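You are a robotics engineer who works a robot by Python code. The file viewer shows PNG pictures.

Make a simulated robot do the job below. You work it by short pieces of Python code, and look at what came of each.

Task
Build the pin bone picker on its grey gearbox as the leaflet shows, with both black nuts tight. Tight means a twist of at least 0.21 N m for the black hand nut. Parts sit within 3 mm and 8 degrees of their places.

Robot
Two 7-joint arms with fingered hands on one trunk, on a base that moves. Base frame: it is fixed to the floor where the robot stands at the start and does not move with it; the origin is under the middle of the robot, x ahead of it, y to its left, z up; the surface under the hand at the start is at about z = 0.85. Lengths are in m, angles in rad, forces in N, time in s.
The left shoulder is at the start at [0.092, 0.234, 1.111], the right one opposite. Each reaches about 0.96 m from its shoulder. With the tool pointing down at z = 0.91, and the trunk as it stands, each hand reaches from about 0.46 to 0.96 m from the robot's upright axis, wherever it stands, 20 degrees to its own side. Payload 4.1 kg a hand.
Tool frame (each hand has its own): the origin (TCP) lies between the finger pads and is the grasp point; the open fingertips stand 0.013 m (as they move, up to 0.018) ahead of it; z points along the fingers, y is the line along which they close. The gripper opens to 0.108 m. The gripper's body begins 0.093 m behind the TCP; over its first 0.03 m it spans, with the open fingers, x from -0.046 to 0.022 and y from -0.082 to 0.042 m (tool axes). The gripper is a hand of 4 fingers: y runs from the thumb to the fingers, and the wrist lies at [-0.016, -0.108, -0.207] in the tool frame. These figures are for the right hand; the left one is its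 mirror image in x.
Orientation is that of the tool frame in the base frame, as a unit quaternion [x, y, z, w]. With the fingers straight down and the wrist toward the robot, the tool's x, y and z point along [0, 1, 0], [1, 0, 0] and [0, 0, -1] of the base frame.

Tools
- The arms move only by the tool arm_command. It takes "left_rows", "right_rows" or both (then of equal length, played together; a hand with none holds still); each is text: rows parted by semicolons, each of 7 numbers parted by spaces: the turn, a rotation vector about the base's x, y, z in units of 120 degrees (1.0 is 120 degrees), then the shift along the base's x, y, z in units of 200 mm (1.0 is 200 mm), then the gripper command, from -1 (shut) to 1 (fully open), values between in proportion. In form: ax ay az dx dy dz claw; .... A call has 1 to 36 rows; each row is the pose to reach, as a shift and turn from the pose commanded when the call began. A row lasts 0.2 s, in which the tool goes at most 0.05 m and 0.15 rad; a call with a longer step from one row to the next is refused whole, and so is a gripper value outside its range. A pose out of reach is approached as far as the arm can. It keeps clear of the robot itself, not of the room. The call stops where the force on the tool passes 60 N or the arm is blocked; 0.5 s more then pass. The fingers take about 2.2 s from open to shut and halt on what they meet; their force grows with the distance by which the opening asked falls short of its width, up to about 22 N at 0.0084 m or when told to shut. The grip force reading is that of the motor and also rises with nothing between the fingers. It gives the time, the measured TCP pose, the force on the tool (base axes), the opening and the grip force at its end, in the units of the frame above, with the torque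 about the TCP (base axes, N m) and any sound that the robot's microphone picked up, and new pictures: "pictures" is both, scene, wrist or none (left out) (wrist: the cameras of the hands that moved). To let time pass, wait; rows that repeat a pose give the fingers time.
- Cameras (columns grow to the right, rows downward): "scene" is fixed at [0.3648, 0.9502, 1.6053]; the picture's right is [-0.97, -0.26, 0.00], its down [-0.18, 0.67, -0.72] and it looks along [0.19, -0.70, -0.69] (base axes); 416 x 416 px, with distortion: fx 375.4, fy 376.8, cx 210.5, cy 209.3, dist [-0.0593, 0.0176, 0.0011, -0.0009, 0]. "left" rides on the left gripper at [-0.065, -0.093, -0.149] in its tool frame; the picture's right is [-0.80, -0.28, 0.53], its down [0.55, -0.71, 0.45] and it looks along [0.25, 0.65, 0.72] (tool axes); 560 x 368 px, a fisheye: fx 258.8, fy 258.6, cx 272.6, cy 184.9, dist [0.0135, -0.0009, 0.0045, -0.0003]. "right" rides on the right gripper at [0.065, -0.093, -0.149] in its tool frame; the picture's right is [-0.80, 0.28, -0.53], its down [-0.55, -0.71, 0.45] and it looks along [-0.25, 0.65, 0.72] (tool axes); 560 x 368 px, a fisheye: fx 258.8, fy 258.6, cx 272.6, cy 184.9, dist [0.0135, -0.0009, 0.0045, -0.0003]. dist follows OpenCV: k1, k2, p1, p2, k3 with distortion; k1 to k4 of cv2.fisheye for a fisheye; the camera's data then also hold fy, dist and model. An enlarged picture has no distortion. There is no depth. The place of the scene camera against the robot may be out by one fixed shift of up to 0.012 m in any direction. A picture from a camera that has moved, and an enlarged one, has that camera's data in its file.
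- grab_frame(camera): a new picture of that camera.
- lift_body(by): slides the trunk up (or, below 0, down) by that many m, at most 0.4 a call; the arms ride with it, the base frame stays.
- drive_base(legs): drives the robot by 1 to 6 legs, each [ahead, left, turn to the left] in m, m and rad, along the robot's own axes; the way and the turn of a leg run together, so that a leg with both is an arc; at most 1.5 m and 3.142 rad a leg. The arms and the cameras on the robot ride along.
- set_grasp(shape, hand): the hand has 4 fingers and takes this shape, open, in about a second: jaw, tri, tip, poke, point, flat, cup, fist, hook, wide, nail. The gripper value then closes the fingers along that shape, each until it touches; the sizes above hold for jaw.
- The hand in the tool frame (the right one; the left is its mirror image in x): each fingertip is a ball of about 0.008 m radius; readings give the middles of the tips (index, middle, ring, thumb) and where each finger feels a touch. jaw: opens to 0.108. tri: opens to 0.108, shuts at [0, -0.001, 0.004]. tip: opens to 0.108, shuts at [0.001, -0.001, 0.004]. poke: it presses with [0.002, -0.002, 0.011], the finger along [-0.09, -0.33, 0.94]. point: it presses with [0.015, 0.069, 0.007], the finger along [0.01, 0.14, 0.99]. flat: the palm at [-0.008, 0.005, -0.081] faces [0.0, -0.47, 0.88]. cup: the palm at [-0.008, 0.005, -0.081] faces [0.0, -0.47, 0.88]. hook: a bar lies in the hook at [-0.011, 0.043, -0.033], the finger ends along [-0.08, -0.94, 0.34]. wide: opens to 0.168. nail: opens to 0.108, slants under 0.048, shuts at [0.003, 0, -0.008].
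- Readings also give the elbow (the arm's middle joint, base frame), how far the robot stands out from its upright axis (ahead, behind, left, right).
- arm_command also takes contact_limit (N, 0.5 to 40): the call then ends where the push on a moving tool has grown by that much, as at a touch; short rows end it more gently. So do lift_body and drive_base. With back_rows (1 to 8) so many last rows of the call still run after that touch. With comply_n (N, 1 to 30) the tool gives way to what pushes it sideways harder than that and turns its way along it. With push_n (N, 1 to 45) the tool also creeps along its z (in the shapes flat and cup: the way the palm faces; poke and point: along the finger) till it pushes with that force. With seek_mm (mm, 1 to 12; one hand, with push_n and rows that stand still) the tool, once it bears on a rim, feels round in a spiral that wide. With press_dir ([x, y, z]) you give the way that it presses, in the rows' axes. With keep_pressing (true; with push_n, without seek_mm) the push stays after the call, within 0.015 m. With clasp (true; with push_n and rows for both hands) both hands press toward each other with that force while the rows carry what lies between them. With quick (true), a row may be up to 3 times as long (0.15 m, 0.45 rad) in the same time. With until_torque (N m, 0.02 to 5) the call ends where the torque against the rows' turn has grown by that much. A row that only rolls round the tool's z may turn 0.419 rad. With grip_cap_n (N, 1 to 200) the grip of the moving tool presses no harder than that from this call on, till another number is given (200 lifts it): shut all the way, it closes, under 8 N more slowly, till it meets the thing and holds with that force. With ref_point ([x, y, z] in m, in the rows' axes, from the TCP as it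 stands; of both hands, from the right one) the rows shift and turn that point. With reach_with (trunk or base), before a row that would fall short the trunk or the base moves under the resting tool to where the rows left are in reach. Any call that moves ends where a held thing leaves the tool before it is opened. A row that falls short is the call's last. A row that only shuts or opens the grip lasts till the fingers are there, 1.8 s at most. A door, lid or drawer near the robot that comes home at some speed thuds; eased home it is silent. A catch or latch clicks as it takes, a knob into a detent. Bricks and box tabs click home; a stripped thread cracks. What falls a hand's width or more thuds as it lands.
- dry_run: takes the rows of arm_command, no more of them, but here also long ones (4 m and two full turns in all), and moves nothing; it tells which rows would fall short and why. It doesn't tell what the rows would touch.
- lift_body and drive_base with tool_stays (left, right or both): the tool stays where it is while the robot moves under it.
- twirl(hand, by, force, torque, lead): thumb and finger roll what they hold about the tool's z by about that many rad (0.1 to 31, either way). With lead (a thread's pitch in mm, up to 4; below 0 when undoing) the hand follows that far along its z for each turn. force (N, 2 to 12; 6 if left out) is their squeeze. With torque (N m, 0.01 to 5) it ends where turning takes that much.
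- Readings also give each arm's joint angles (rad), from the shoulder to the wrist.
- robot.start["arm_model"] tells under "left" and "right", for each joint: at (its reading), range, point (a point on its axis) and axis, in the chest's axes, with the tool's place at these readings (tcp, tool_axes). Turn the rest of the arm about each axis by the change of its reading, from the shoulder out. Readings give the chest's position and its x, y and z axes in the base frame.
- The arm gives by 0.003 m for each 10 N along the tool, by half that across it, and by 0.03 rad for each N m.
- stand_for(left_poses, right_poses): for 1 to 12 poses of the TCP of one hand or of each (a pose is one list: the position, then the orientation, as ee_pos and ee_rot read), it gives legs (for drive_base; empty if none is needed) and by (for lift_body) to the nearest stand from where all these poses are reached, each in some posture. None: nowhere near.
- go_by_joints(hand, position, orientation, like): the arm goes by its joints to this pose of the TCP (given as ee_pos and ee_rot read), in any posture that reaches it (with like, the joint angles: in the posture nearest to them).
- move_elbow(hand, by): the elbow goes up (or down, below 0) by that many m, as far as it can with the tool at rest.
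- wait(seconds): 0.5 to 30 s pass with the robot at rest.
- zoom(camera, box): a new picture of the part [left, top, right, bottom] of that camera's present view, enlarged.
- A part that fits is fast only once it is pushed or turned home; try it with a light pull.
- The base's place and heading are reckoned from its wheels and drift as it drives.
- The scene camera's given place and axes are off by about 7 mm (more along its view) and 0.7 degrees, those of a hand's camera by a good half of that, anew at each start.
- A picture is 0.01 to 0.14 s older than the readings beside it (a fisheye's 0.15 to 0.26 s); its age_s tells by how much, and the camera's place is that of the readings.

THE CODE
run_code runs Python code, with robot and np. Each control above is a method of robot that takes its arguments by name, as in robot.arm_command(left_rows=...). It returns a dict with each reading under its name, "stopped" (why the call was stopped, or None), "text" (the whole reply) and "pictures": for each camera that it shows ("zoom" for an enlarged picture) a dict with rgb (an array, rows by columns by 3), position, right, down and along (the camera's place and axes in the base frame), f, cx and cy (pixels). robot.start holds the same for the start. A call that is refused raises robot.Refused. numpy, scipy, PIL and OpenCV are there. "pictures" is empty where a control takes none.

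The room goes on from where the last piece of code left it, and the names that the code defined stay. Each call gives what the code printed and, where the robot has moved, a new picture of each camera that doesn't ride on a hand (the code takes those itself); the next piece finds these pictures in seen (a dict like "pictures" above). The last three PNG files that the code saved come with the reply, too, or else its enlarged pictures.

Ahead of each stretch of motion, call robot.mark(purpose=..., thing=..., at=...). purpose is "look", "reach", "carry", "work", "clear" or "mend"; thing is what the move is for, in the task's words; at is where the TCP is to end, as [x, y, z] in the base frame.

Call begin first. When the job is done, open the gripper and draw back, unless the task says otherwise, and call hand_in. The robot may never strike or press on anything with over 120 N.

Request:
begin()

```text
The code runs in /workdir/runs/start0.
time_s: 0.0
left_ee_pos: [0.5629, 0.099, 1.1187]
left_ee_rot: [0.707, 0.707, 0.0, 0.0]
left_force: [0.7, 1.1, 0.1]
left_moment: [0.02, -0.01, 0.02]
left_width: 0.1077
left_grasp_force: 0.0
left_shape: jaw
left_fingertips: [[-0.0093, 0.0614, 0.0042], [0.0095, 0.0622, 0.0036], [0.0279, 0.0621, 0.0002], [0.008, -0.0605, 0.0024]]
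left_joint angles: [1.443, 0.831, -0.686, 2.225, 1.26, -2.016, 1.473]
left_elbow: [0.4347, 0.4084, 1.1465]
right_ee_pos: [0.5193, -0.263, 1.0955]
right_ee_rot: [0.707, 0.707, 0.0, -0.001]
right_force: [0.8, -0.1, 1.1]
right_moment: [-0.03, -0.03, 0.04]
right_width: 0.1076
right_grasp_force: 0.1
right_shape: jaw
right_fingertips: [[0.0093, 0.061, 0.004], [-0.0101, 0.0624, 0.0037], [-0.0278, 0.0617, -0.0003], [-0.0062, -0.0609, 0.0019]]
right_joint angles: [1.227, 1.342, -0.483, 2.033, -1.733, 1.728, -2.238]
right_elbow: [0.2954, -0.5524, 1.1602]
trunk travel left (down, up): [-0.6, 0.34]
robot x, y, heading: [0.0008, 0.0002, -0.002]
stands out: [0.646, 0.289, 0.486, 0.637]
chest position: [0.0052, -0.001, 1.0937]
chest axes: [[1.0, 0.0, -0.004], [0.0, 1.0, 0.0008], [0.004, -0.0008, 1.0]]
at 0 s; pictures: scene
```

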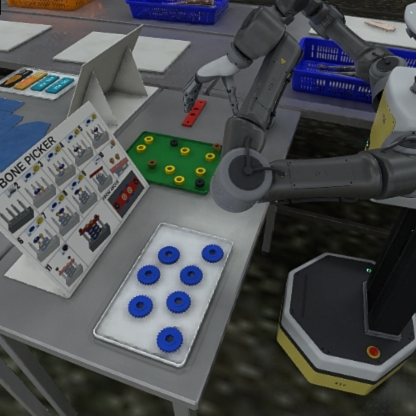

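```python
from PIL import Image
import numpy as np
print(robot.start.keys())
def save(p,name,scale=1):
    im=Image.fromarray(p['rgb'])
    if scale!=1: im=im.resize((int(im.width*scale),int(im.height*scale)),Image.LANCZOS)
    im.save(name)
z=robot.zoom(camera='scene',box=[0,95,160,300])
print(z.keys()); print(z['text'])
save(z['pictures']['zoom'],'z1.png')
l=robot.grab_frame(camera='left'); save(l['pictures']['left'],'l.png',2)
r=robot.grab_frame(camera='right'); save(r['pictures']['right'],'r.png',2)
print({k:v for k,v in l['pictures']['left'].items() if k!='rgb'})
print({k:v for k,v in z['pictures']['zoom'].items() if k!='rgb'}, z['pictures']['zoom']['rgb'].shape)
```

```text
dict_keys(['stopped', 'text', 'time_s', 'left_ee_pos', 'left_ee_rot', 'left_force', 'left_moment', 'left_width', 'left_grasp_force', 'left_shape', 'left_fingertips', 'left_joint angles', 'left_elbow', 'right_ee_pos', 'right_ee_rot', 'right_force', 'right_moment', 'right_width', 'right_grasp_force', 'right_shape', 'right_fingertips', 'right_joint angles', 'right_elbow', 'trunk travel left (down, up)', 'robot x, y, heading', 'stands out', 'chest position', 'chest axes', 'pictures', 'arm_model'])
dict_keys(['stopped', 'text', '2.00 times; it has an f, cx and cy of its own', 'pictures'])
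2.00 times; it has an f, cx and cy of its own
{'position': array([0.4707, 0.0341, 1.2671]), 'right': array([-0.2844, -0.798 , -0.5314]), 'down': array([-0.7062,  0.5491, -0.4468]), 'along': array([ 0.6484,  0.2481, -0.7198]), 'f': 258.8, 'cx': 272.6, 'cy': 184.9, 'fy': 258.6, 'dist': array([ 0.0135, -0.0009,  0.0045, -0.0003]), 'model': 'fisheye', 'age_s': 0.185}
{'position': array([0.3648, 0.9502, 1.6053]), 'right': array([-0.9663, -0.2576,  0.    ]), 'down': array([-0.1779,  0.6673, -0.7233]), 'along': array([ 0.1863, -0.6989, -0.6906]), 'f': 749.1, 'cx': 432.5, 'cy': 232.5, 'age_s': 0.034} (416, 416, 3)
at 0 s; pictures: z1.png, l.png, r.png
```

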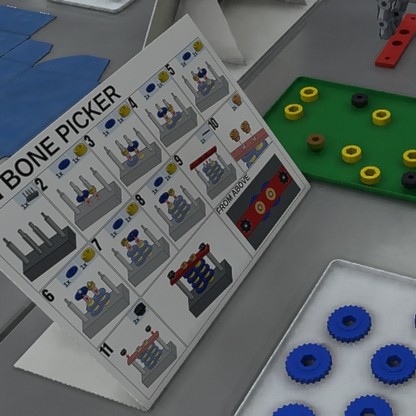

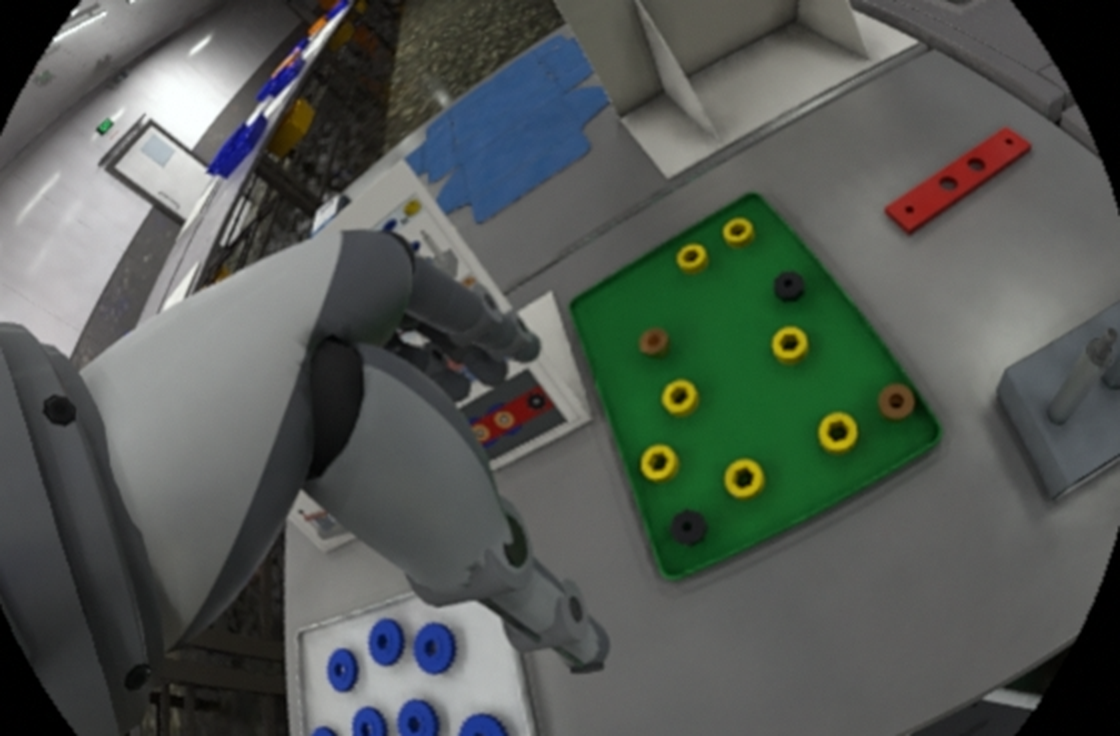

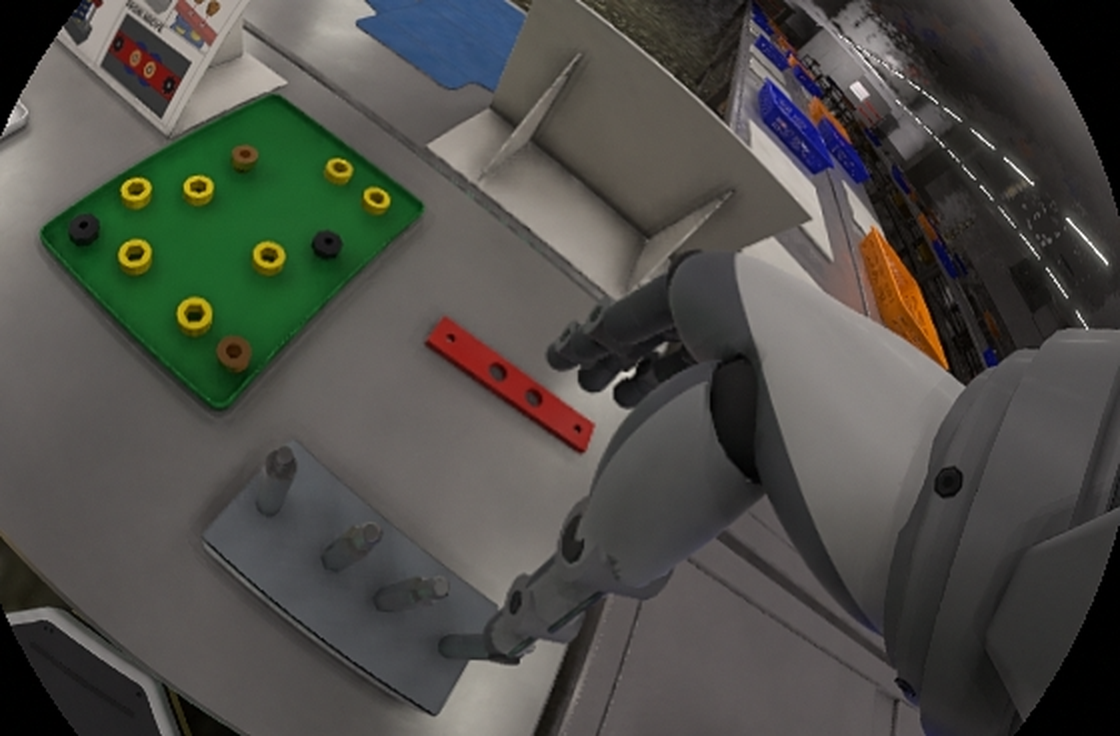

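```python
import cv2
def proj_pin(p,X):
    X=np.atleast_2d(X)-p['position']
    x=X@p['right'];y=X@p['down'];z=X@p['along']
    return np.stack([p['f']*x/z+p['cx'],p.get('fy',p['f'])*y/z+p['cy']],-1)
# mosaic in an undistorted 6x scene cam
def mosaic(cam,x0,y0,x1,y1,step=56,size=69):
    ps=[]
    for y in range(y0,y1,step):
        for x in range(x0,x1,step):
            ps.append(robot.zoom(camera=cam,box=[x,y,x+size,y+size])['pictures']['zoom'])
    return ps
ps=mosaic('scene',0,90,160,300)
for p in ps[:4]: print({k:v for k,v in p.items() if k!='rgb'})
```

```text
{'position': array([0.3648, 0.9502, 1.6053]), 'right': array([-0.9663, -0.2576,  0.    ]), 'down': array([-0.1779,  0.6673, -0.7233]), 'along': array([ 0.1863, -0.6989, -0.6906]), 'f': 2155.1, 'cx': 1234.9, 'cy': 702.6, 'age_s': 0.034}
{'position': array([0.3648, 0.9502, 1.6053]), 'right': array([-0.9663, -0.2576,  0.    ]), 'down': array([-0.1779,  0.6673, -0.7233]), 'along': array([ 0.1863, -0.6989, -0.6906]), 'f': 2200.6, 'cx': 918.9, 'cy': 709.7, 'age_s': 0.034}
{'position': array([0.3648, 0.9502, 1.6053]), 'right': array([-0.9663, -0.2576,  0.    ]), 'down': array([-0.1779,  0.6673, -0.7233]), 'along': array([ 0.1863, -0.6989, -0.6906]), 'f': 2232.2, 'cx': 591.2, 'cy': 714.4, 'age_s': 0.034}
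{'position': array([0.3648, 0.9502, 1.6053]), 'right': array([-0.9663, -0.2576,  0.    ]), 'down': array([-0.1779,  0.6673, -0.7233]), 'along': array([ 0.1863, -0.6989, -0.6906]), 'f': 2175.1, 'cx': 1241.6, 'cy': 378.0, 'age_s': 0.034}
at 0 s; pictures: 014_zoom.png, 015_zoom.png, 016_zoom.png
```

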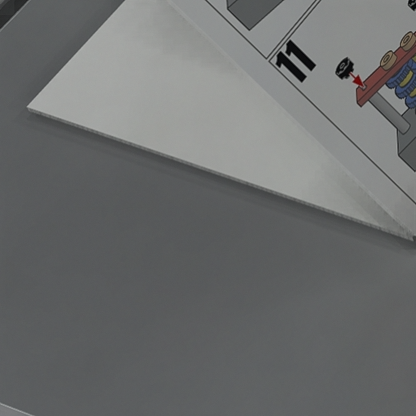

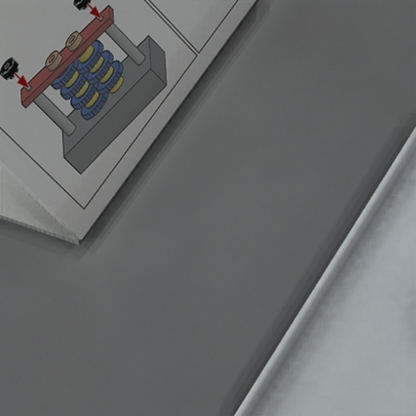

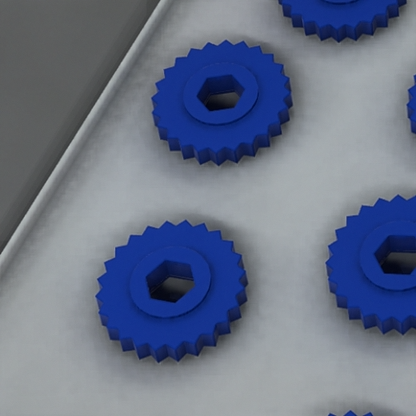

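```python
def render(ps, pts):
    # pts HxWx3 world points
    H,W,_=pts.shape
    out=np.zeros((H,W,3),np.float32); best=np.full((H,W),-1e9)
    for p in ps:
        uv=proj_pin(p,pts.reshape(-1,3)).reshape(H,W,2).astype(np.float32)
        h,w,_=p['rgb'].shape
        m=np.minimum(np.minimum(uv[...,0],w-1-uv[...,0]),np.minimum(uv[...,1],h-1-uv[...,1]))
        im=cv2.remap(p['rgb'],uv[...,0],uv[...,1],cv2.INTER_CUBIC)
        sel=(m>best)&(m>0)
        out[sel]=im[sel]; best[sel]=m[sel]
    return out.astype(np.uint8)
sc=robot.start['pictures']['scene']
print({k:v for k,v in sc.items() if k!='rgb'})
def vpts(p,x0,y0,x1,y1,s):
    u,v=np.meshgrid(np.arange(x0,x1,1/s),np.arange(y0,y1,1/s))
    d=p['along']+((u-p['cx'])/p['f'])[...,None]*p['right']+((v-p['cy'])/p['f'])[...,None]*p['down']
    return p['position']+d
m=render(ps,vpts(sc,-10,90,160,310,5))
Image.fromarray(m).save('m.png'); print(m.shape)
```

```text
{'position': array([0.3648, 0.9502, 1.6053]), 'right': array([-0.9663, -0.2576,  0.    ]), 'down': array([-0.1779,  0.6673, -0.7233]), 'along': array([ 0.1863, -0.6989, -0.6906]), 'f': 375.4, 'cx': 210.5, 'cy': 209.3, 'fy': 376.8, 'dist': array([-0.0593,  0.0176,  0.0011, -0.0009,  0.    ]), 'model': 'radial', 'age_s': 0.034}
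(1100, 850, 3)
at 0 s; pictures: m.png
```

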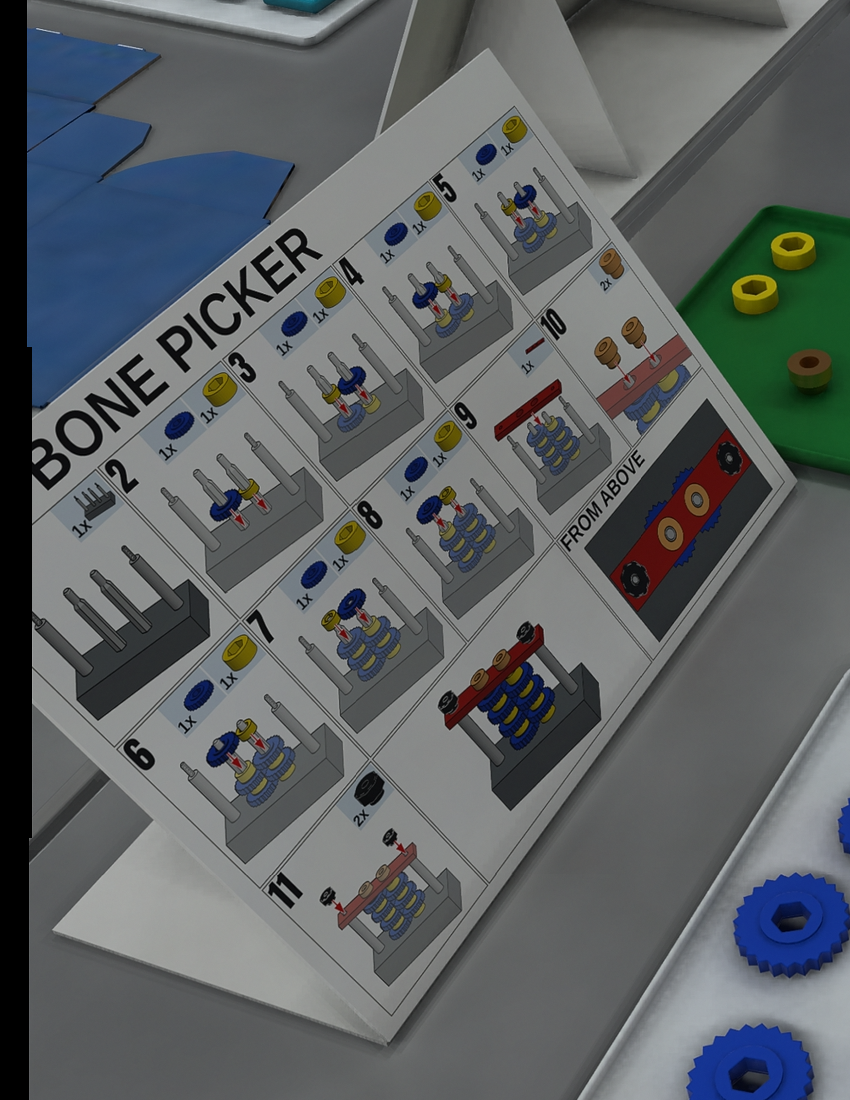

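```python
m=render(ps,vpts(sc,-10,90,160,310,8))
k=8/5
# panel-grid corners
src=np.float32([[513,107],[776,481],[392,1015],[122,745]])*k
# top right, bottom right, bottom-left, left edge at row 1/2 boundary
src=np.float32([[513,107],[776,481],[392,1015],[115,745]])*k
Wd,Hd=2000,1260
dst=np.float32([[Wd,0],[Wd,Hd],[0,Hd],[0,Hd/3]])+20
Hm=cv2.getPerspectiveTransform(src,dst)
r=cv2.warpPerspective(m,Hm,(Wd+40,Hd+40),flags=cv2.INTER_CUBIC)
r=np.clip(r.astype(float)*1.7,0,255).astype(np.uint8)
Image.fromarray(r).save('leaf.png')
Image.fromarray(r[:880,:1240]).save('leaf1.png')
Image.fromarray(r[:1300,1000:]).save('leaf2.png')
```

```text
at 0 s; pictures: leaf1.png, leaf2.png
```

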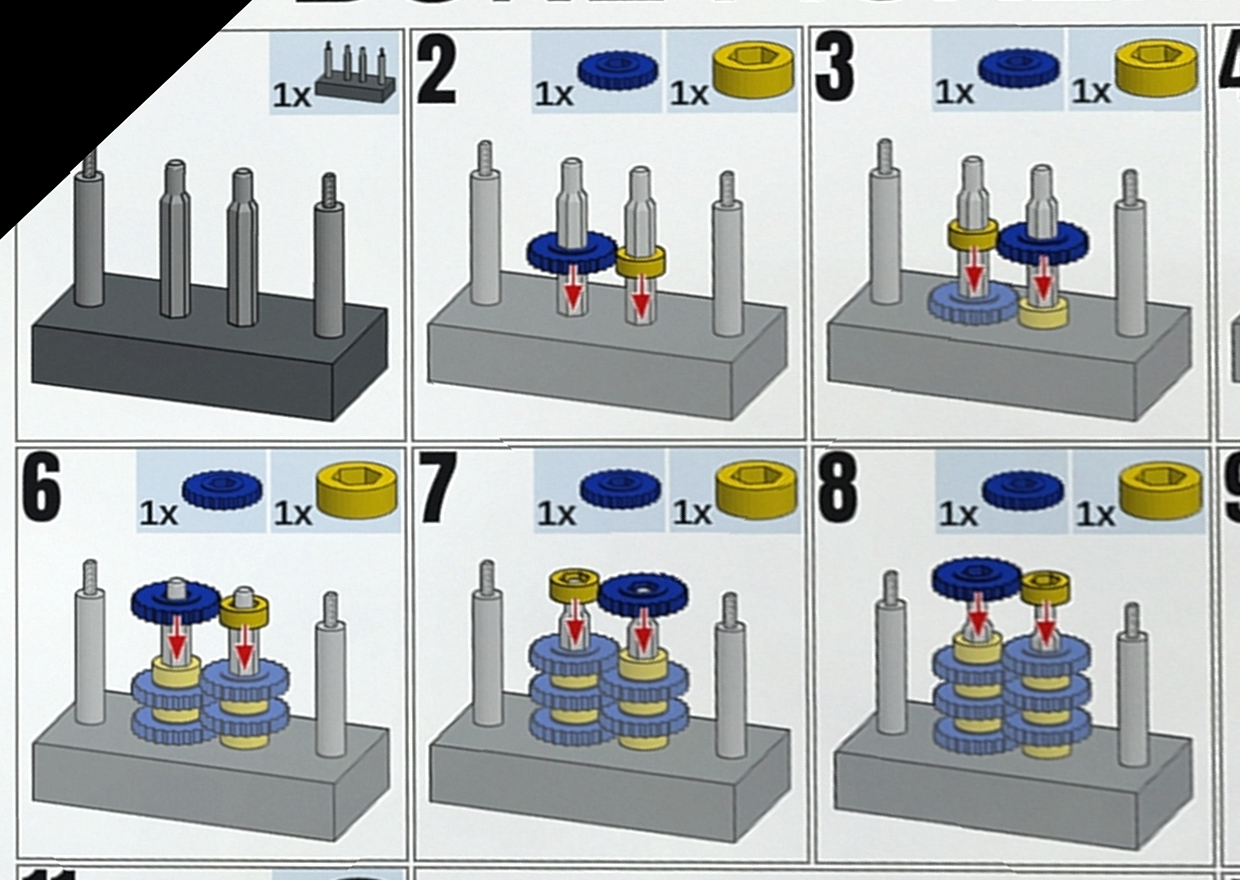

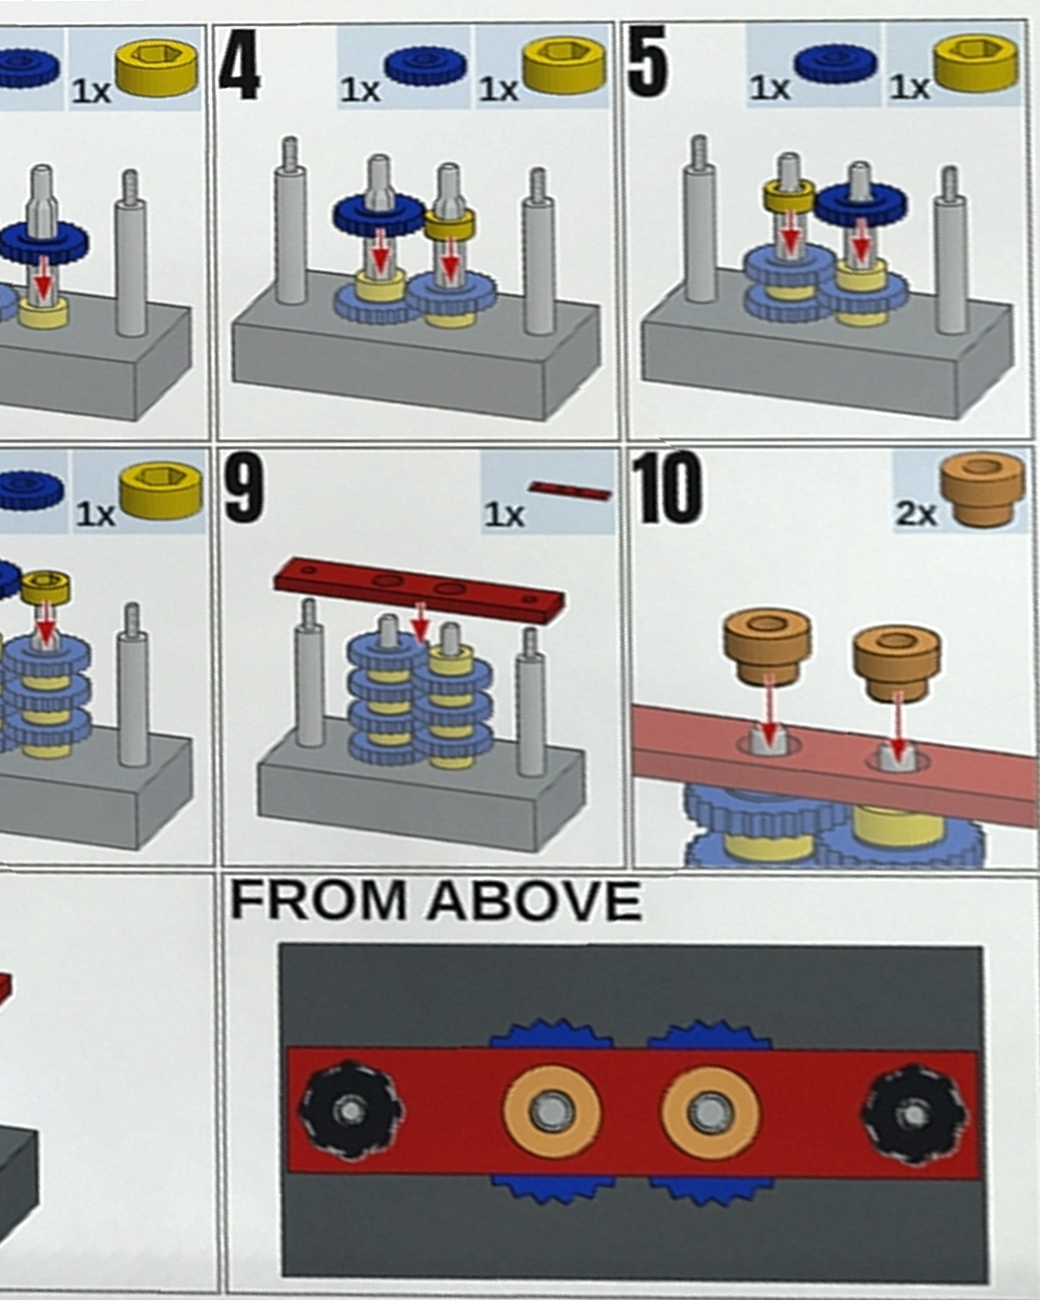

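```python
Image.fromarray(r[860:,:1240]).save('leaf3.png')
z=robot.zoom(camera='right',box=[90,200,270,368]); pz=z['pictures']['zoom']; save(pz,'gb.png',2); print(z['text'], pz['rgb'].shape,{k:v for k,v in pz.items() if k!='rgb'})
z=robot.zoom(camera='scene',box=[110,90,260,240]); save(z['pictures']['zoom'],'sc.png',2)
```

```text
2.06 times; it has an f, cx and cy of its own (560, 560, 3) {'position': array([ 0.4258, -0.1977,  1.2448]), 'right': array([ 0.2833, -0.7981,  0.5318]), 'down': array([-0.7066, -0.5486, -0.447 ]), 'along': array([ 0.6484, -0.2491, -0.7194]), 'f': 532.8, 'cx': 565.1, 'cy': -19.4, 'age_s': 0.221}
at 0 s; pictures: leaf3.png, gb.png, sc.png
```

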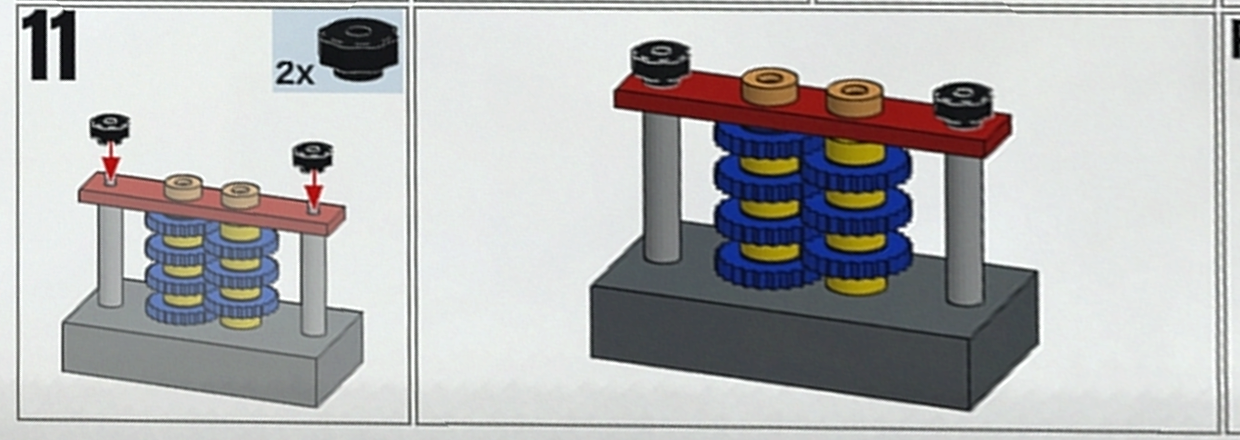

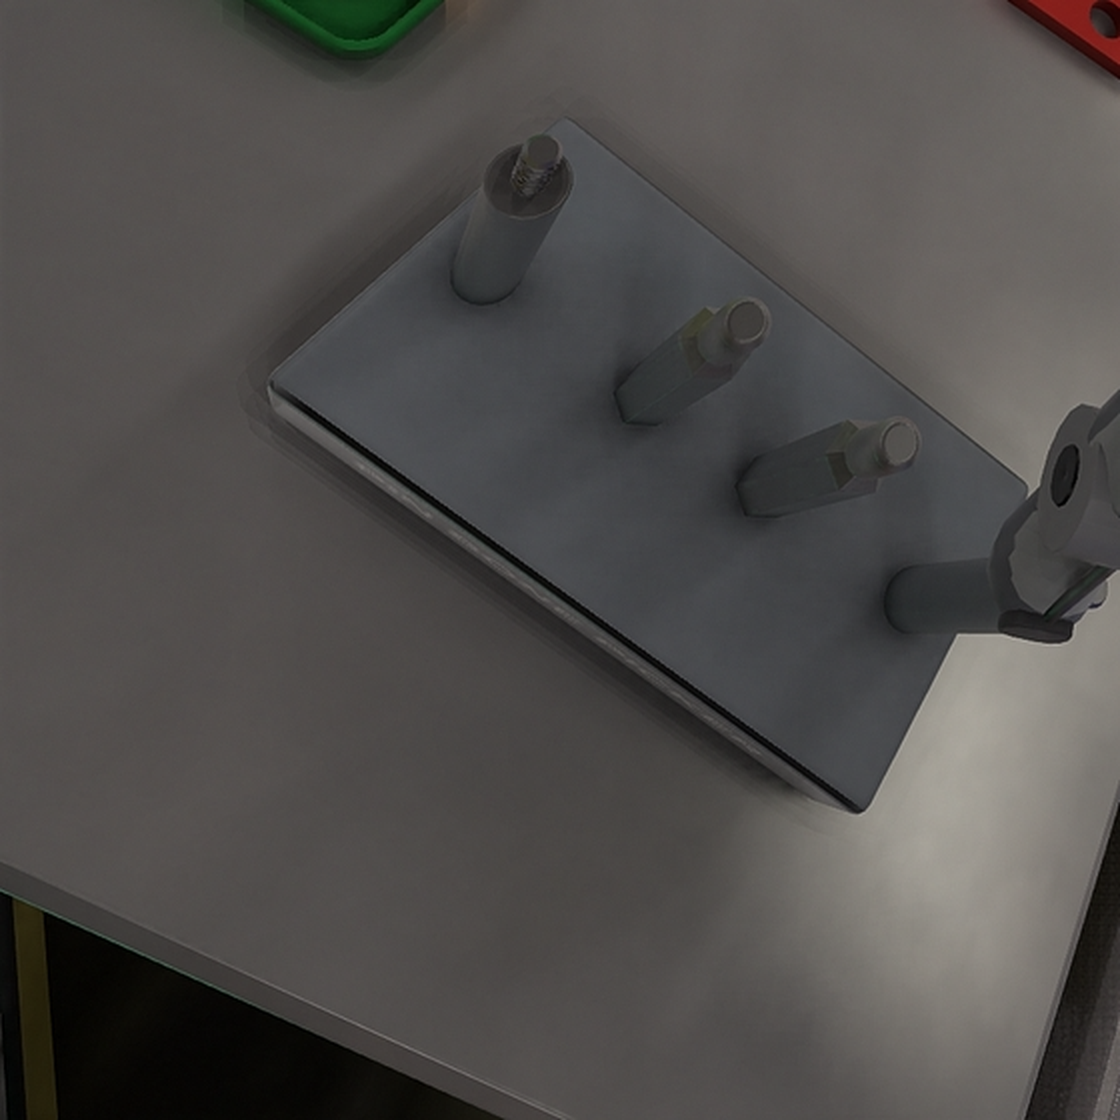

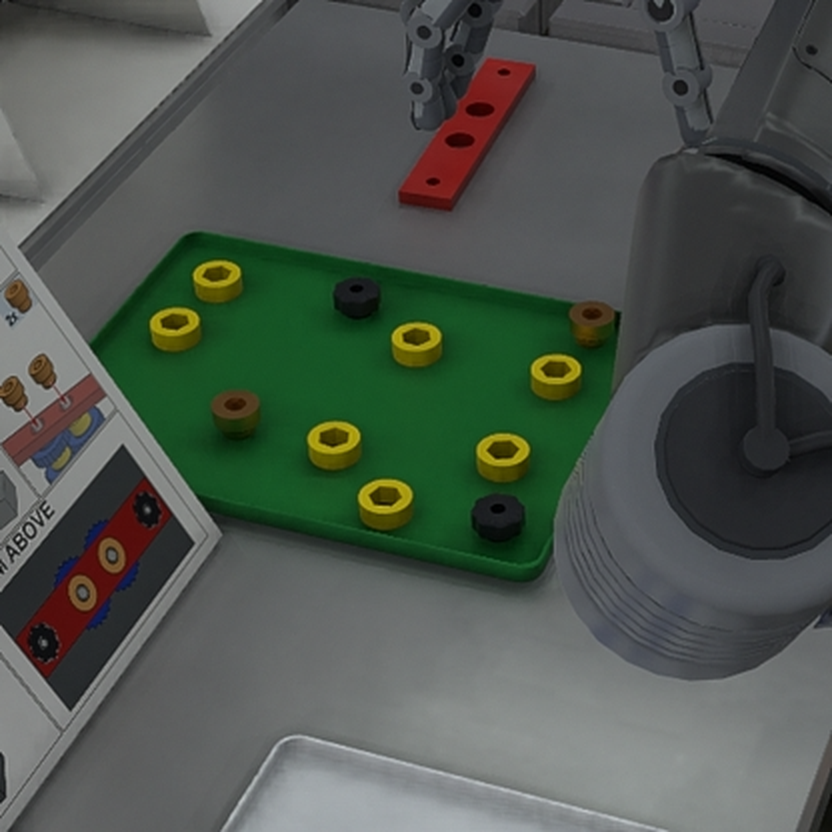

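```python
from scipy.spatial.transform import Rotation as R
from scipy.optimize import least_squares
np.set_printoptions(precision=4,suppress=True,linewidth=150)
def proj(p,X):
    X=np.asarray(X,float); sh=X.shape[:-1]
    X=X.reshape(-1,3)-p['position']
    x=X@p['right'];y=X@p['down'];z=X@p['along']
    fy=p.get('fy',p['f']); mdl=p.get('model')
    if mdl=='fisheye':
        rr=np.hypot(x,y); th=np.arctan2(rr,z); k=p['dist']
        td=th*(1+k[0]*th**2+k[1]*th**4+k[2]*th**6+k[3]*th**8)
        u=td*x/np.maximum(rr,1e-9); v=td*y/np.maximum(rr,1e-9)
    else:
        zz=np.where(z>1e-6,z,1e-6)
        u=x/zz; v=y/zz
        if mdl=='radial':
            k1,k2,p1,p2,k3=p['dist']; r2=u*u+v*v; c=1+k1*r2+k2*r2**2+k3*r2**3
            u,v=u*c+2*p1*u*v+p2*(r2+2*u*u), v*c+p1*(r2+2*v*v)+2*p2*u*v
    return np.stack([p['f']*u+p['cx'],fy*v+p['cy']],-1).reshape(sh+(2,))
def ray(p,uv):
    u=(uv[0]-p['cx'])/p['f']; v=(uv[1]-p['cy'])/p.get('fy',p['f']); mdl=p.get('model')
    if mdl=='fisheye':
        td=np.hypot(u,v); th=td; k=p['dist']
        for _ in range(20): th=td/(1+k[0]*th**2+k[1]*th**4+k[2]*th**6+k[3]*th**8)
        d=np.array([np.sin(th)*u/td,np.sin(th)*v/td,np.cos(th)])
    elif mdl=='radial':
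        a=cv2.undistortPoints(np.array([[[u,v]]],float),np.eye(3),np.array(p['dist']))[0,0]; d=np.array([a[0],a[1],1])
    else: d=np.array([u,v,1.])
    d=d[0]*p['right']+d[1]*p['down']+d[2]*p['along']
    return d/np.linalg.norm(d)
def hit(p,uv,z):
    d=ray(p,uv); return p['position']+d*(z-p['position'][2])/d[2]
def tri(obs):
    A=np.zeros((3,3));b=np.zeros(3)
    for p,uv in obs:
        d=ray(p,uv); M=np.eye(3)-np.outer(d,d); A+=M; b+=M@p['position']
    X=np.linalg.solve(A,b)
    res=[np.linalg.norm(np.cross(X-p['position'],ray(p,uv))) for p,uv in obs]
    return X,np.array(res)
def render(ps, pts):
    H,W,_=pts.shape
    out=np.zeros((H,W,3),np.uint8); best=np.full((H,W),-1e9)
    for p in ps:
        uv=proj(p,pts).astype(np.float32)
        h,w,_=p['rgb'].shape
        m=np.minimum(np.minimum(uv[...,0],w-1-uv[...,0]),np.minimum(uv[...,1],h-1-uv[...,1]))
        im=cv2.remap(p['rgb'],uv[...,0],uv[...,1],cv2.INTER_CUBIC)
        sel=(m>best)&(m>0)
        out[sel]=im[sel]; best[sel]=m[sel]
    return out
def top(ps,c,z,half,res,grid=None,gain=1.0):
    # up = +x, left = +y
    hx,hy=(half,half) if np.isscalar(half) else half
    xs=c[0]+hx-np.arange(int(round(2*hx/res))+1)*res; ys=c[1]+hy-np.arange(int(round(2*hy/res))+1)*res
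    Y,X=np.meshgrid(ys,xs)
    im=render(ps if isinstance(ps,list) else [ps],np.stack([X,Y,np.full_like(X,z)],-1))
    if gain!=1: im=np.clip(im*float(gain),0,255).astype(np.uint8)
    if grid:
        for gx in np.arange(np.ceil(xs[-1]/grid),np.floor(xs[0]/grid)+1)*grid:
            r_=int(round((xs[0]-gx)/res)); im[r_,::4]=(255,255,255); cv2.putText(im,'%.3f'%gx,(2,r_-2),0,0.4,(255,255,0),1)
        for gy in np.arange(np.ceil(ys[-1]/grid),np.floor(ys[0]/grid)+1)*grid:
            c_=int(round((ys[0]-gy)/res)); im[::4,c_]=(255,255,255); cv2.putText(im,'%.3f'%gy,(c_+2,12),0,0.4,(0,255,255),1)
    return im
S0=robot.grab_frame(camera='scene')['pictures']['scene']
L0=robot.grab_frame(camera='left')['pictures']['left']
R0=robot.grab_frame(camera='right')['pictures']['right']
for n,p in (('S',S0),('L',L0),('R',R0)):
    Image.fromarray(top(p,(0.6,0.05),0.86,(0.3,0.55),0.001,0.05)).save('t%s.png'%n)
```

```text
at 0 s; pictures: tS.png, tL.png, tR.png
```

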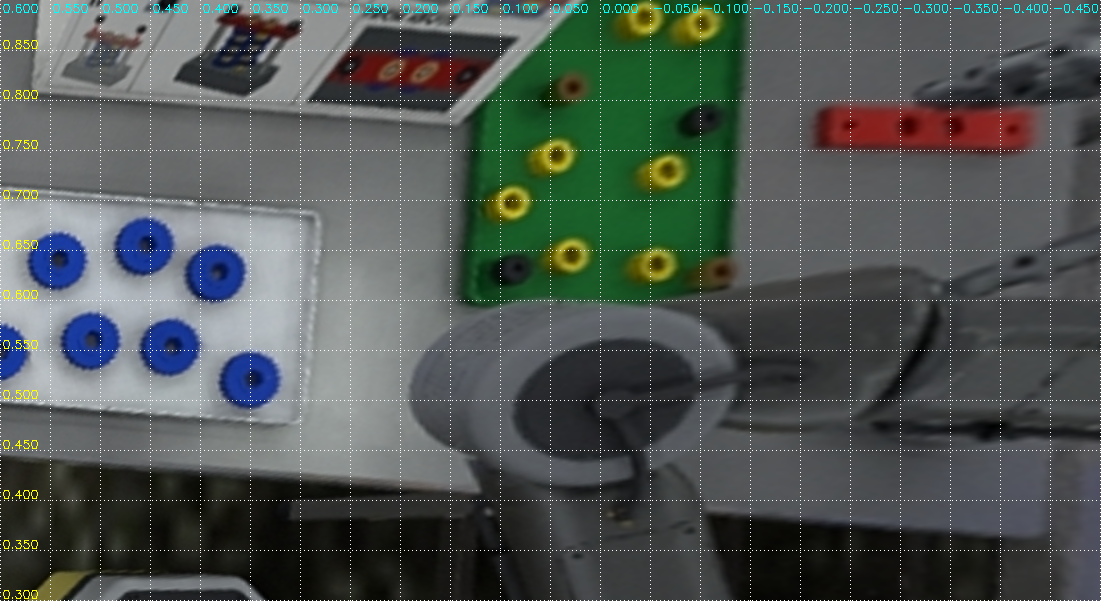

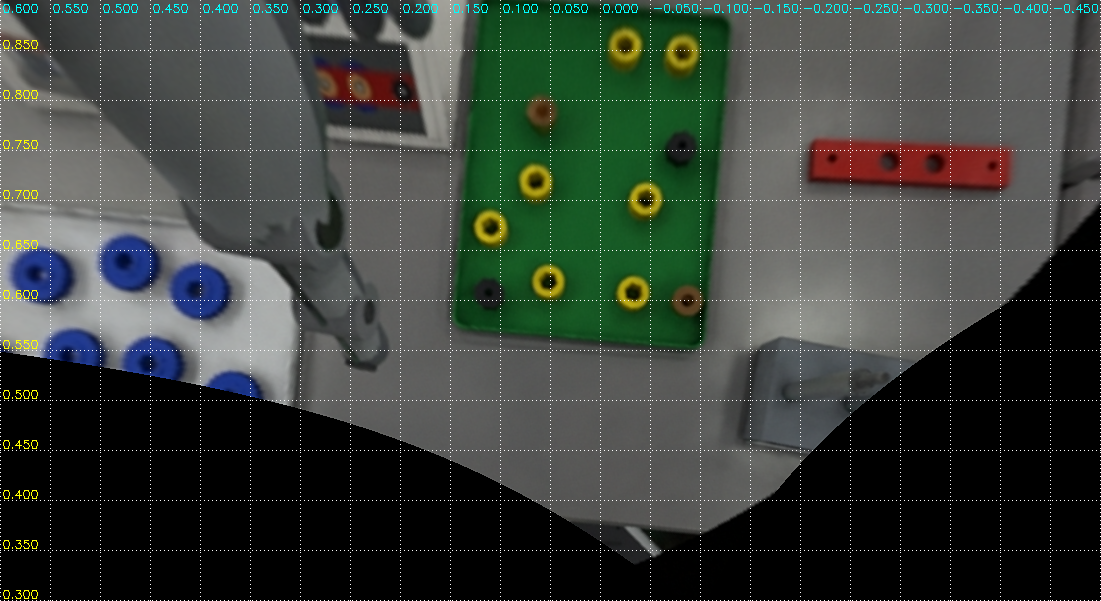

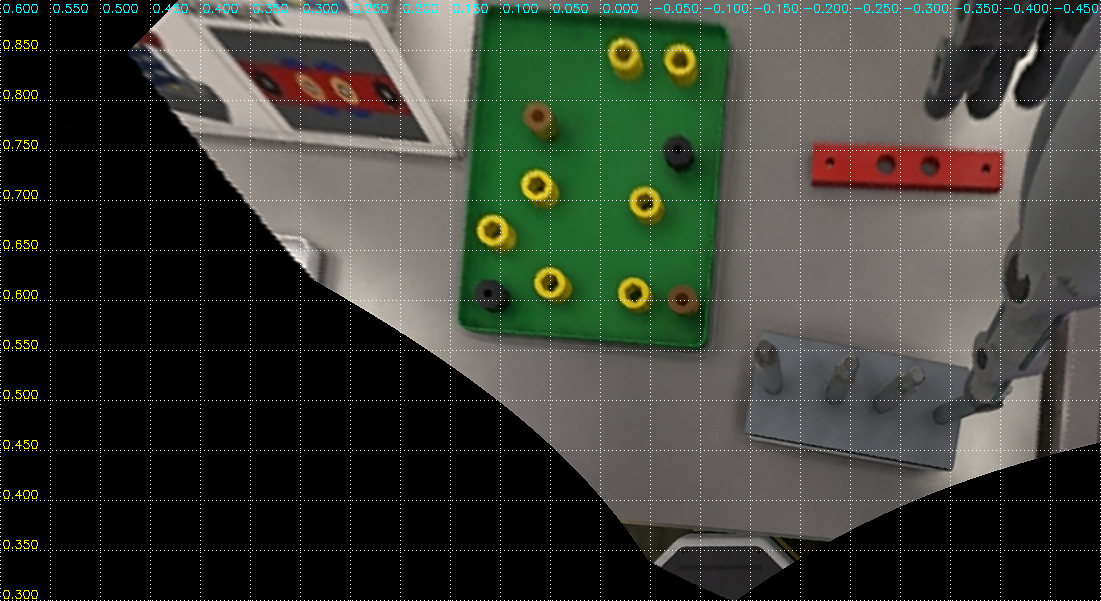

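```python
def zoom_at(cam,X,size=None,base=None):
    if base is None: base=robot.grab_frame(camera=cam)['pictures'][cam]
    h,w,_=base['rgb'].shape
    if size is None: size=70 if cam=='scene' else 94
    u,v=proj(base,np.array(X,float))
    x0=int(np.clip(round(u-size/2),0,w-size)); y0=int(np.clip(round(v-size/2),0,h-size))
    return robot.zoom(camera=cam,box=[x0,y0,x0+size,y0+size])['pictures']['zoom']
def gain(im,g): return np.clip(im.astype(float)*g,0,255).astype(np.uint8)
a=robot.zoom(camera='right',box=[140,240,234,334])['pictures']['zoom']
b=robot.zoom(camera='left',box=[480,145,560,255])['pictures']['zoom']
c=robot.zoom(camera='right',box=[95,210,189,304])['pictures']['zoom']
ZR1,ZL1,ZR2=a,b,c
for n,p in (('a',a),('b',b),('c',c)):
    print({k:v for k,v in p.items() if k!='rgb'},p['rgb'].shape)
    Image.fromarray(gain(p['rgb'],2)).resize((1120,1120),Image.LANCZOS).save(n+'.png')
```

```text
{'position': array([ 0.4258, -0.1977,  1.2448]), 'right': array([ 0.2833, -0.7981,  0.5318]), 'down': array([-0.7066, -0.5486, -0.447 ]), 'along': array([ 0.6484, -0.2491, -0.7194]), 'f': 1121.7, 'cx': 722.9, 'cy': -244.6, 'age_s': 0.221} (560, 560, 3)
{'position': array([0.4707, 0.0341, 1.2671]), 'right': array([-0.2844, -0.798 , -0.5314]), 'down': array([-0.7062,  0.5491, -0.4468]), 'along': array([ 0.6484,  0.2481, -0.7198]), 'f': 576.2, 'cx': -587.4, 'cy': 217.1, 'age_s': 0.185} (560, 560, 3)
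{'position': array([ 0.4258, -0.1977,  1.2448]), 'right': array([ 0.2833, -0.7981,  0.5318]), 'down': array([-0.7066, -0.5486, -0.447 ]), 'along': array([ 0.6484, -0.2491, -0.7194]), 'f': 1015.6, 'cx': 900.5, 'cy': -73.6, 'age_s': 0.221} (560, 560, 3)
at 0 s; pictures: a.png, b.png, c.png
```

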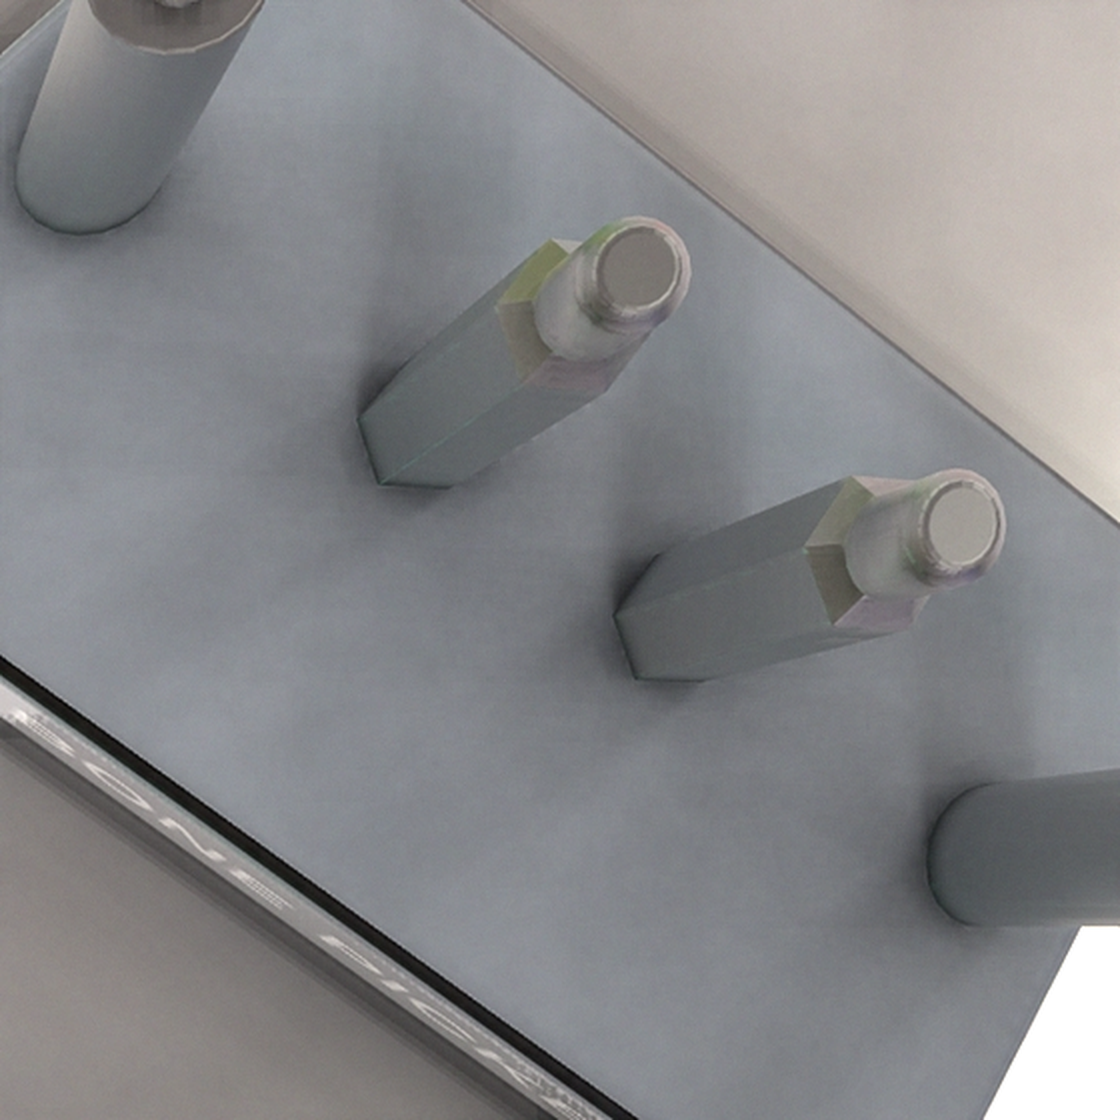

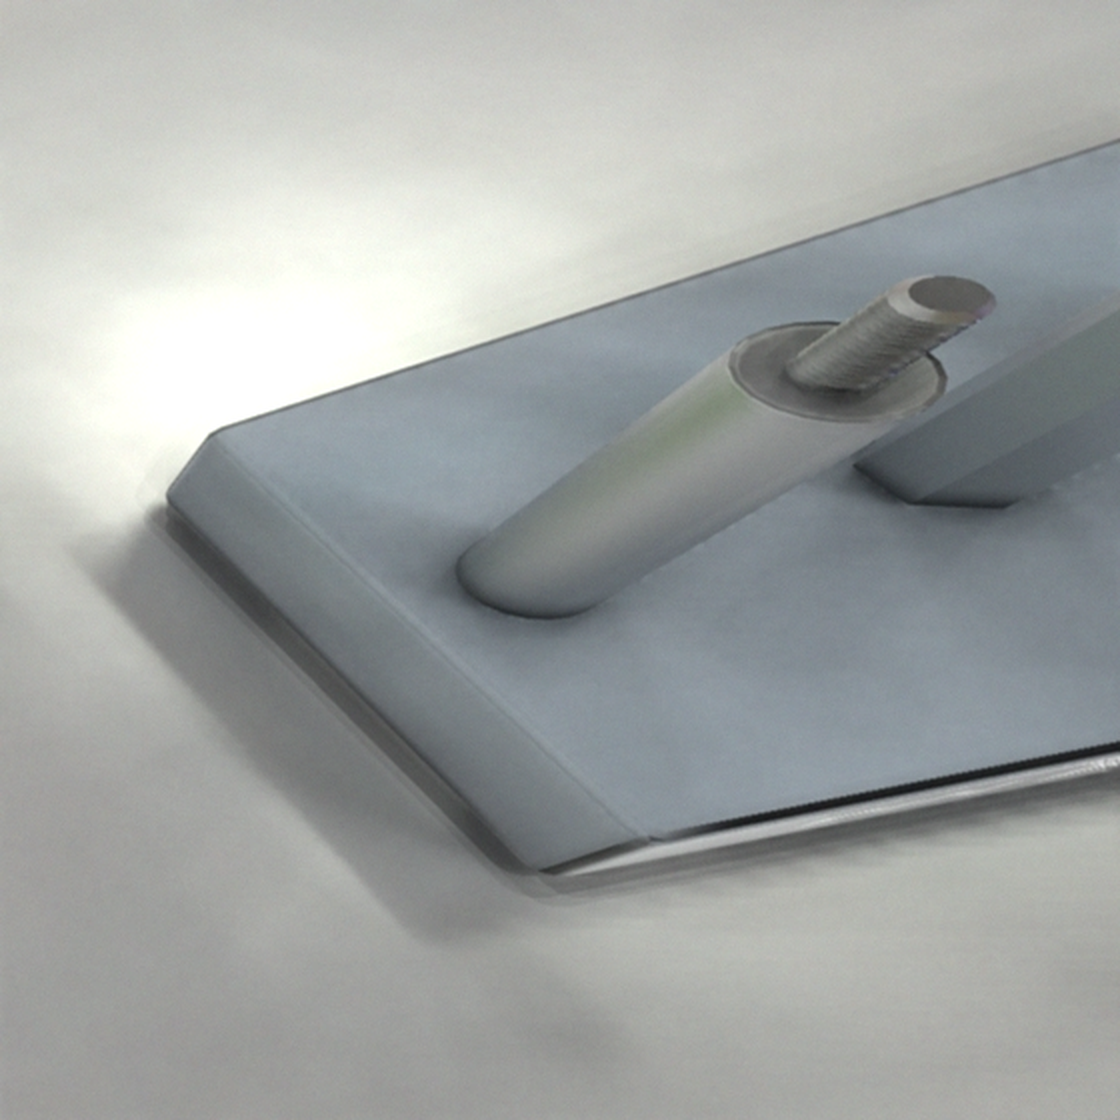

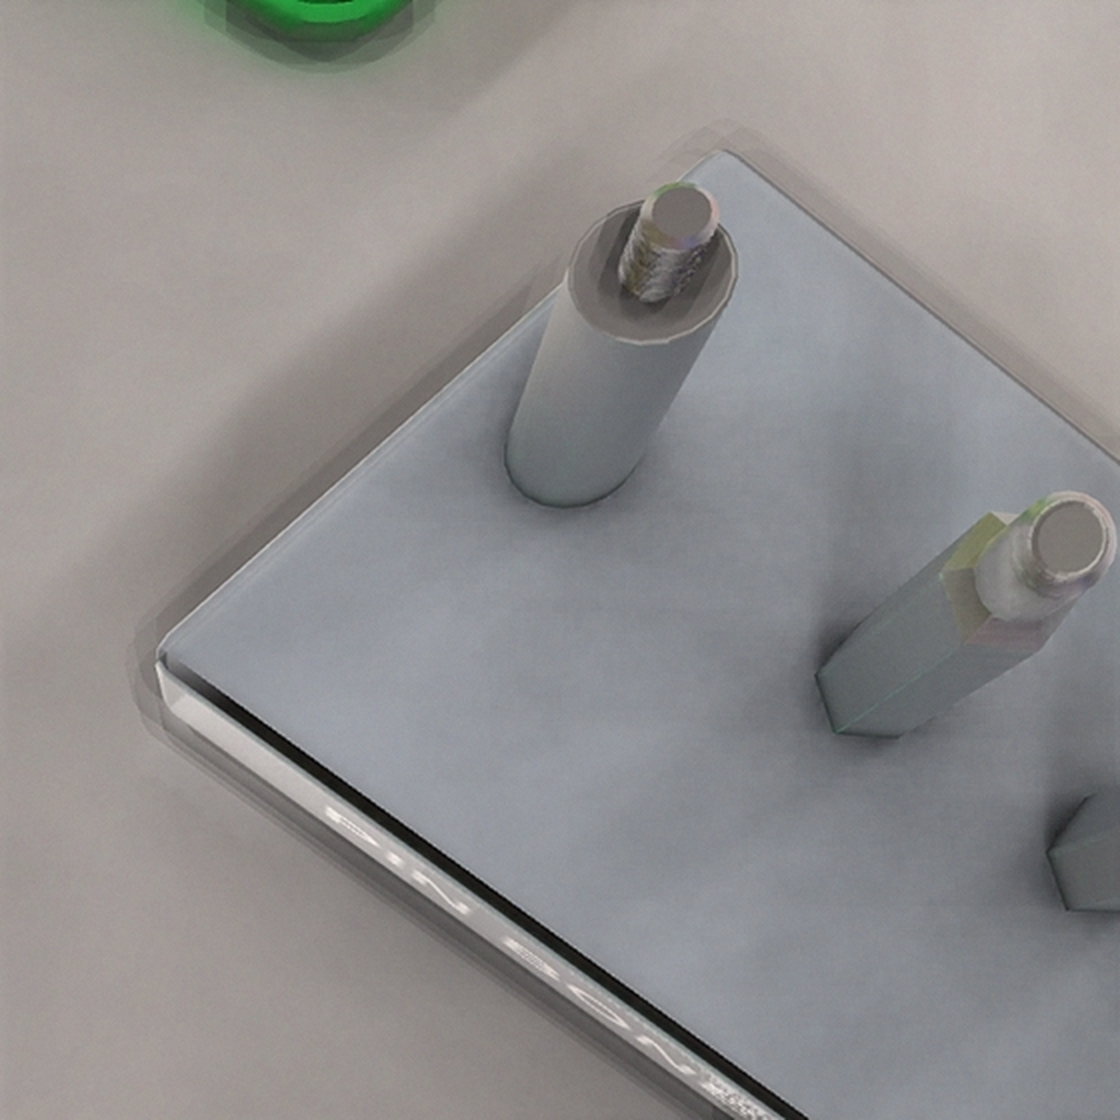

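```python
h=lambda U,V:((U+.5)/2-.5,(V+.5)/2-.5)
print('stud',tri([(ZL1,h(950,296)),(ZR2,h(680,211))]))
print('shoulder',tri([(ZL1,h(838,372)),(ZR2,h(652,271))]))
print('FL',tri([(ZL1,h(650,838)),(ZR2,h(163,655))]))
print('BL',tri([(ZL1,h(213,435)),(ZR2,h(724,150))]))
print('hex',tri([(ZL1,h(912,503)),(ZR1,h(358,420))]),tri([(ZL1,h(1008,507)),(ZR1,h(380,485))]))
ZS=[robot.zoom(camera='scene',box=[x,y,x+70,y+70])['pictures']['zoom'] for x in (120,170) for y in (90,140)]
ZS+= [robot.zoom(camera='scene',box=[x,y,x+70,y+70])['pictures']['zoom'] for x in (115,170) for y in (235,290)]
ZL=[robot.zoom(camera='left',box=[x,y,x+94,y+94])['pictures']['zoom'] for x in (280,350,420,466) for y in (50,120,200)]
ZL+=[robot.zoom(camera='left',box=[x,y,x+94,y+94])['pictures']['zoom'] for x in (140,190) for y in (274,)]
ZR=[robot.zoom(camera='right',box=[x,y,x+94,y+94])['pictures']['zoom'] for x in (15,80,140,210) for y in (50,125)]+[ZR1,ZR2,robot.zoom(camera='right',box=[205,145,299,239])['pictures']['zoom']]
Image.fromarray(top(ZL,(0.72,0.01),0.865,(0.17,0.15),0.0003,0.05,1.5)).save('a.png')
Image.fromarray(top(ZR,(0.72,0.01),0.865,(0.17,0.15),0.0003,0.05,1.5)).save('b.png')
Image.fromarray(top(ZS,(0.58,0.5),0.865,(0.13,0.2),0.0003,0.05,1.5)).save('c.png')
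```

```text
stud (array([ 0.5064, -0.176 ,  0.9999]), array([0.0018, 0.0018]))
shoulder (array([ 0.5062, -0.1758,  0.9781]), array([0.0017, 0.0017]))
FL (array([ 0.4619, -0.149 ,  0.8861]), array([0.0021, 0.0021]))
BL (array([ 0.5574, -0.1659,  0.8863]), array([0.0011, 0.0011]))
hex (array([ 0.4927, -0.223 ,  0.8908]), array([0.0018, 0.0018])) (array([ 0.4866, -0.2299,  0.8911]), array([0.002, 0.002]))
at 0 s; pictures: a.png, b.png, c.png
```

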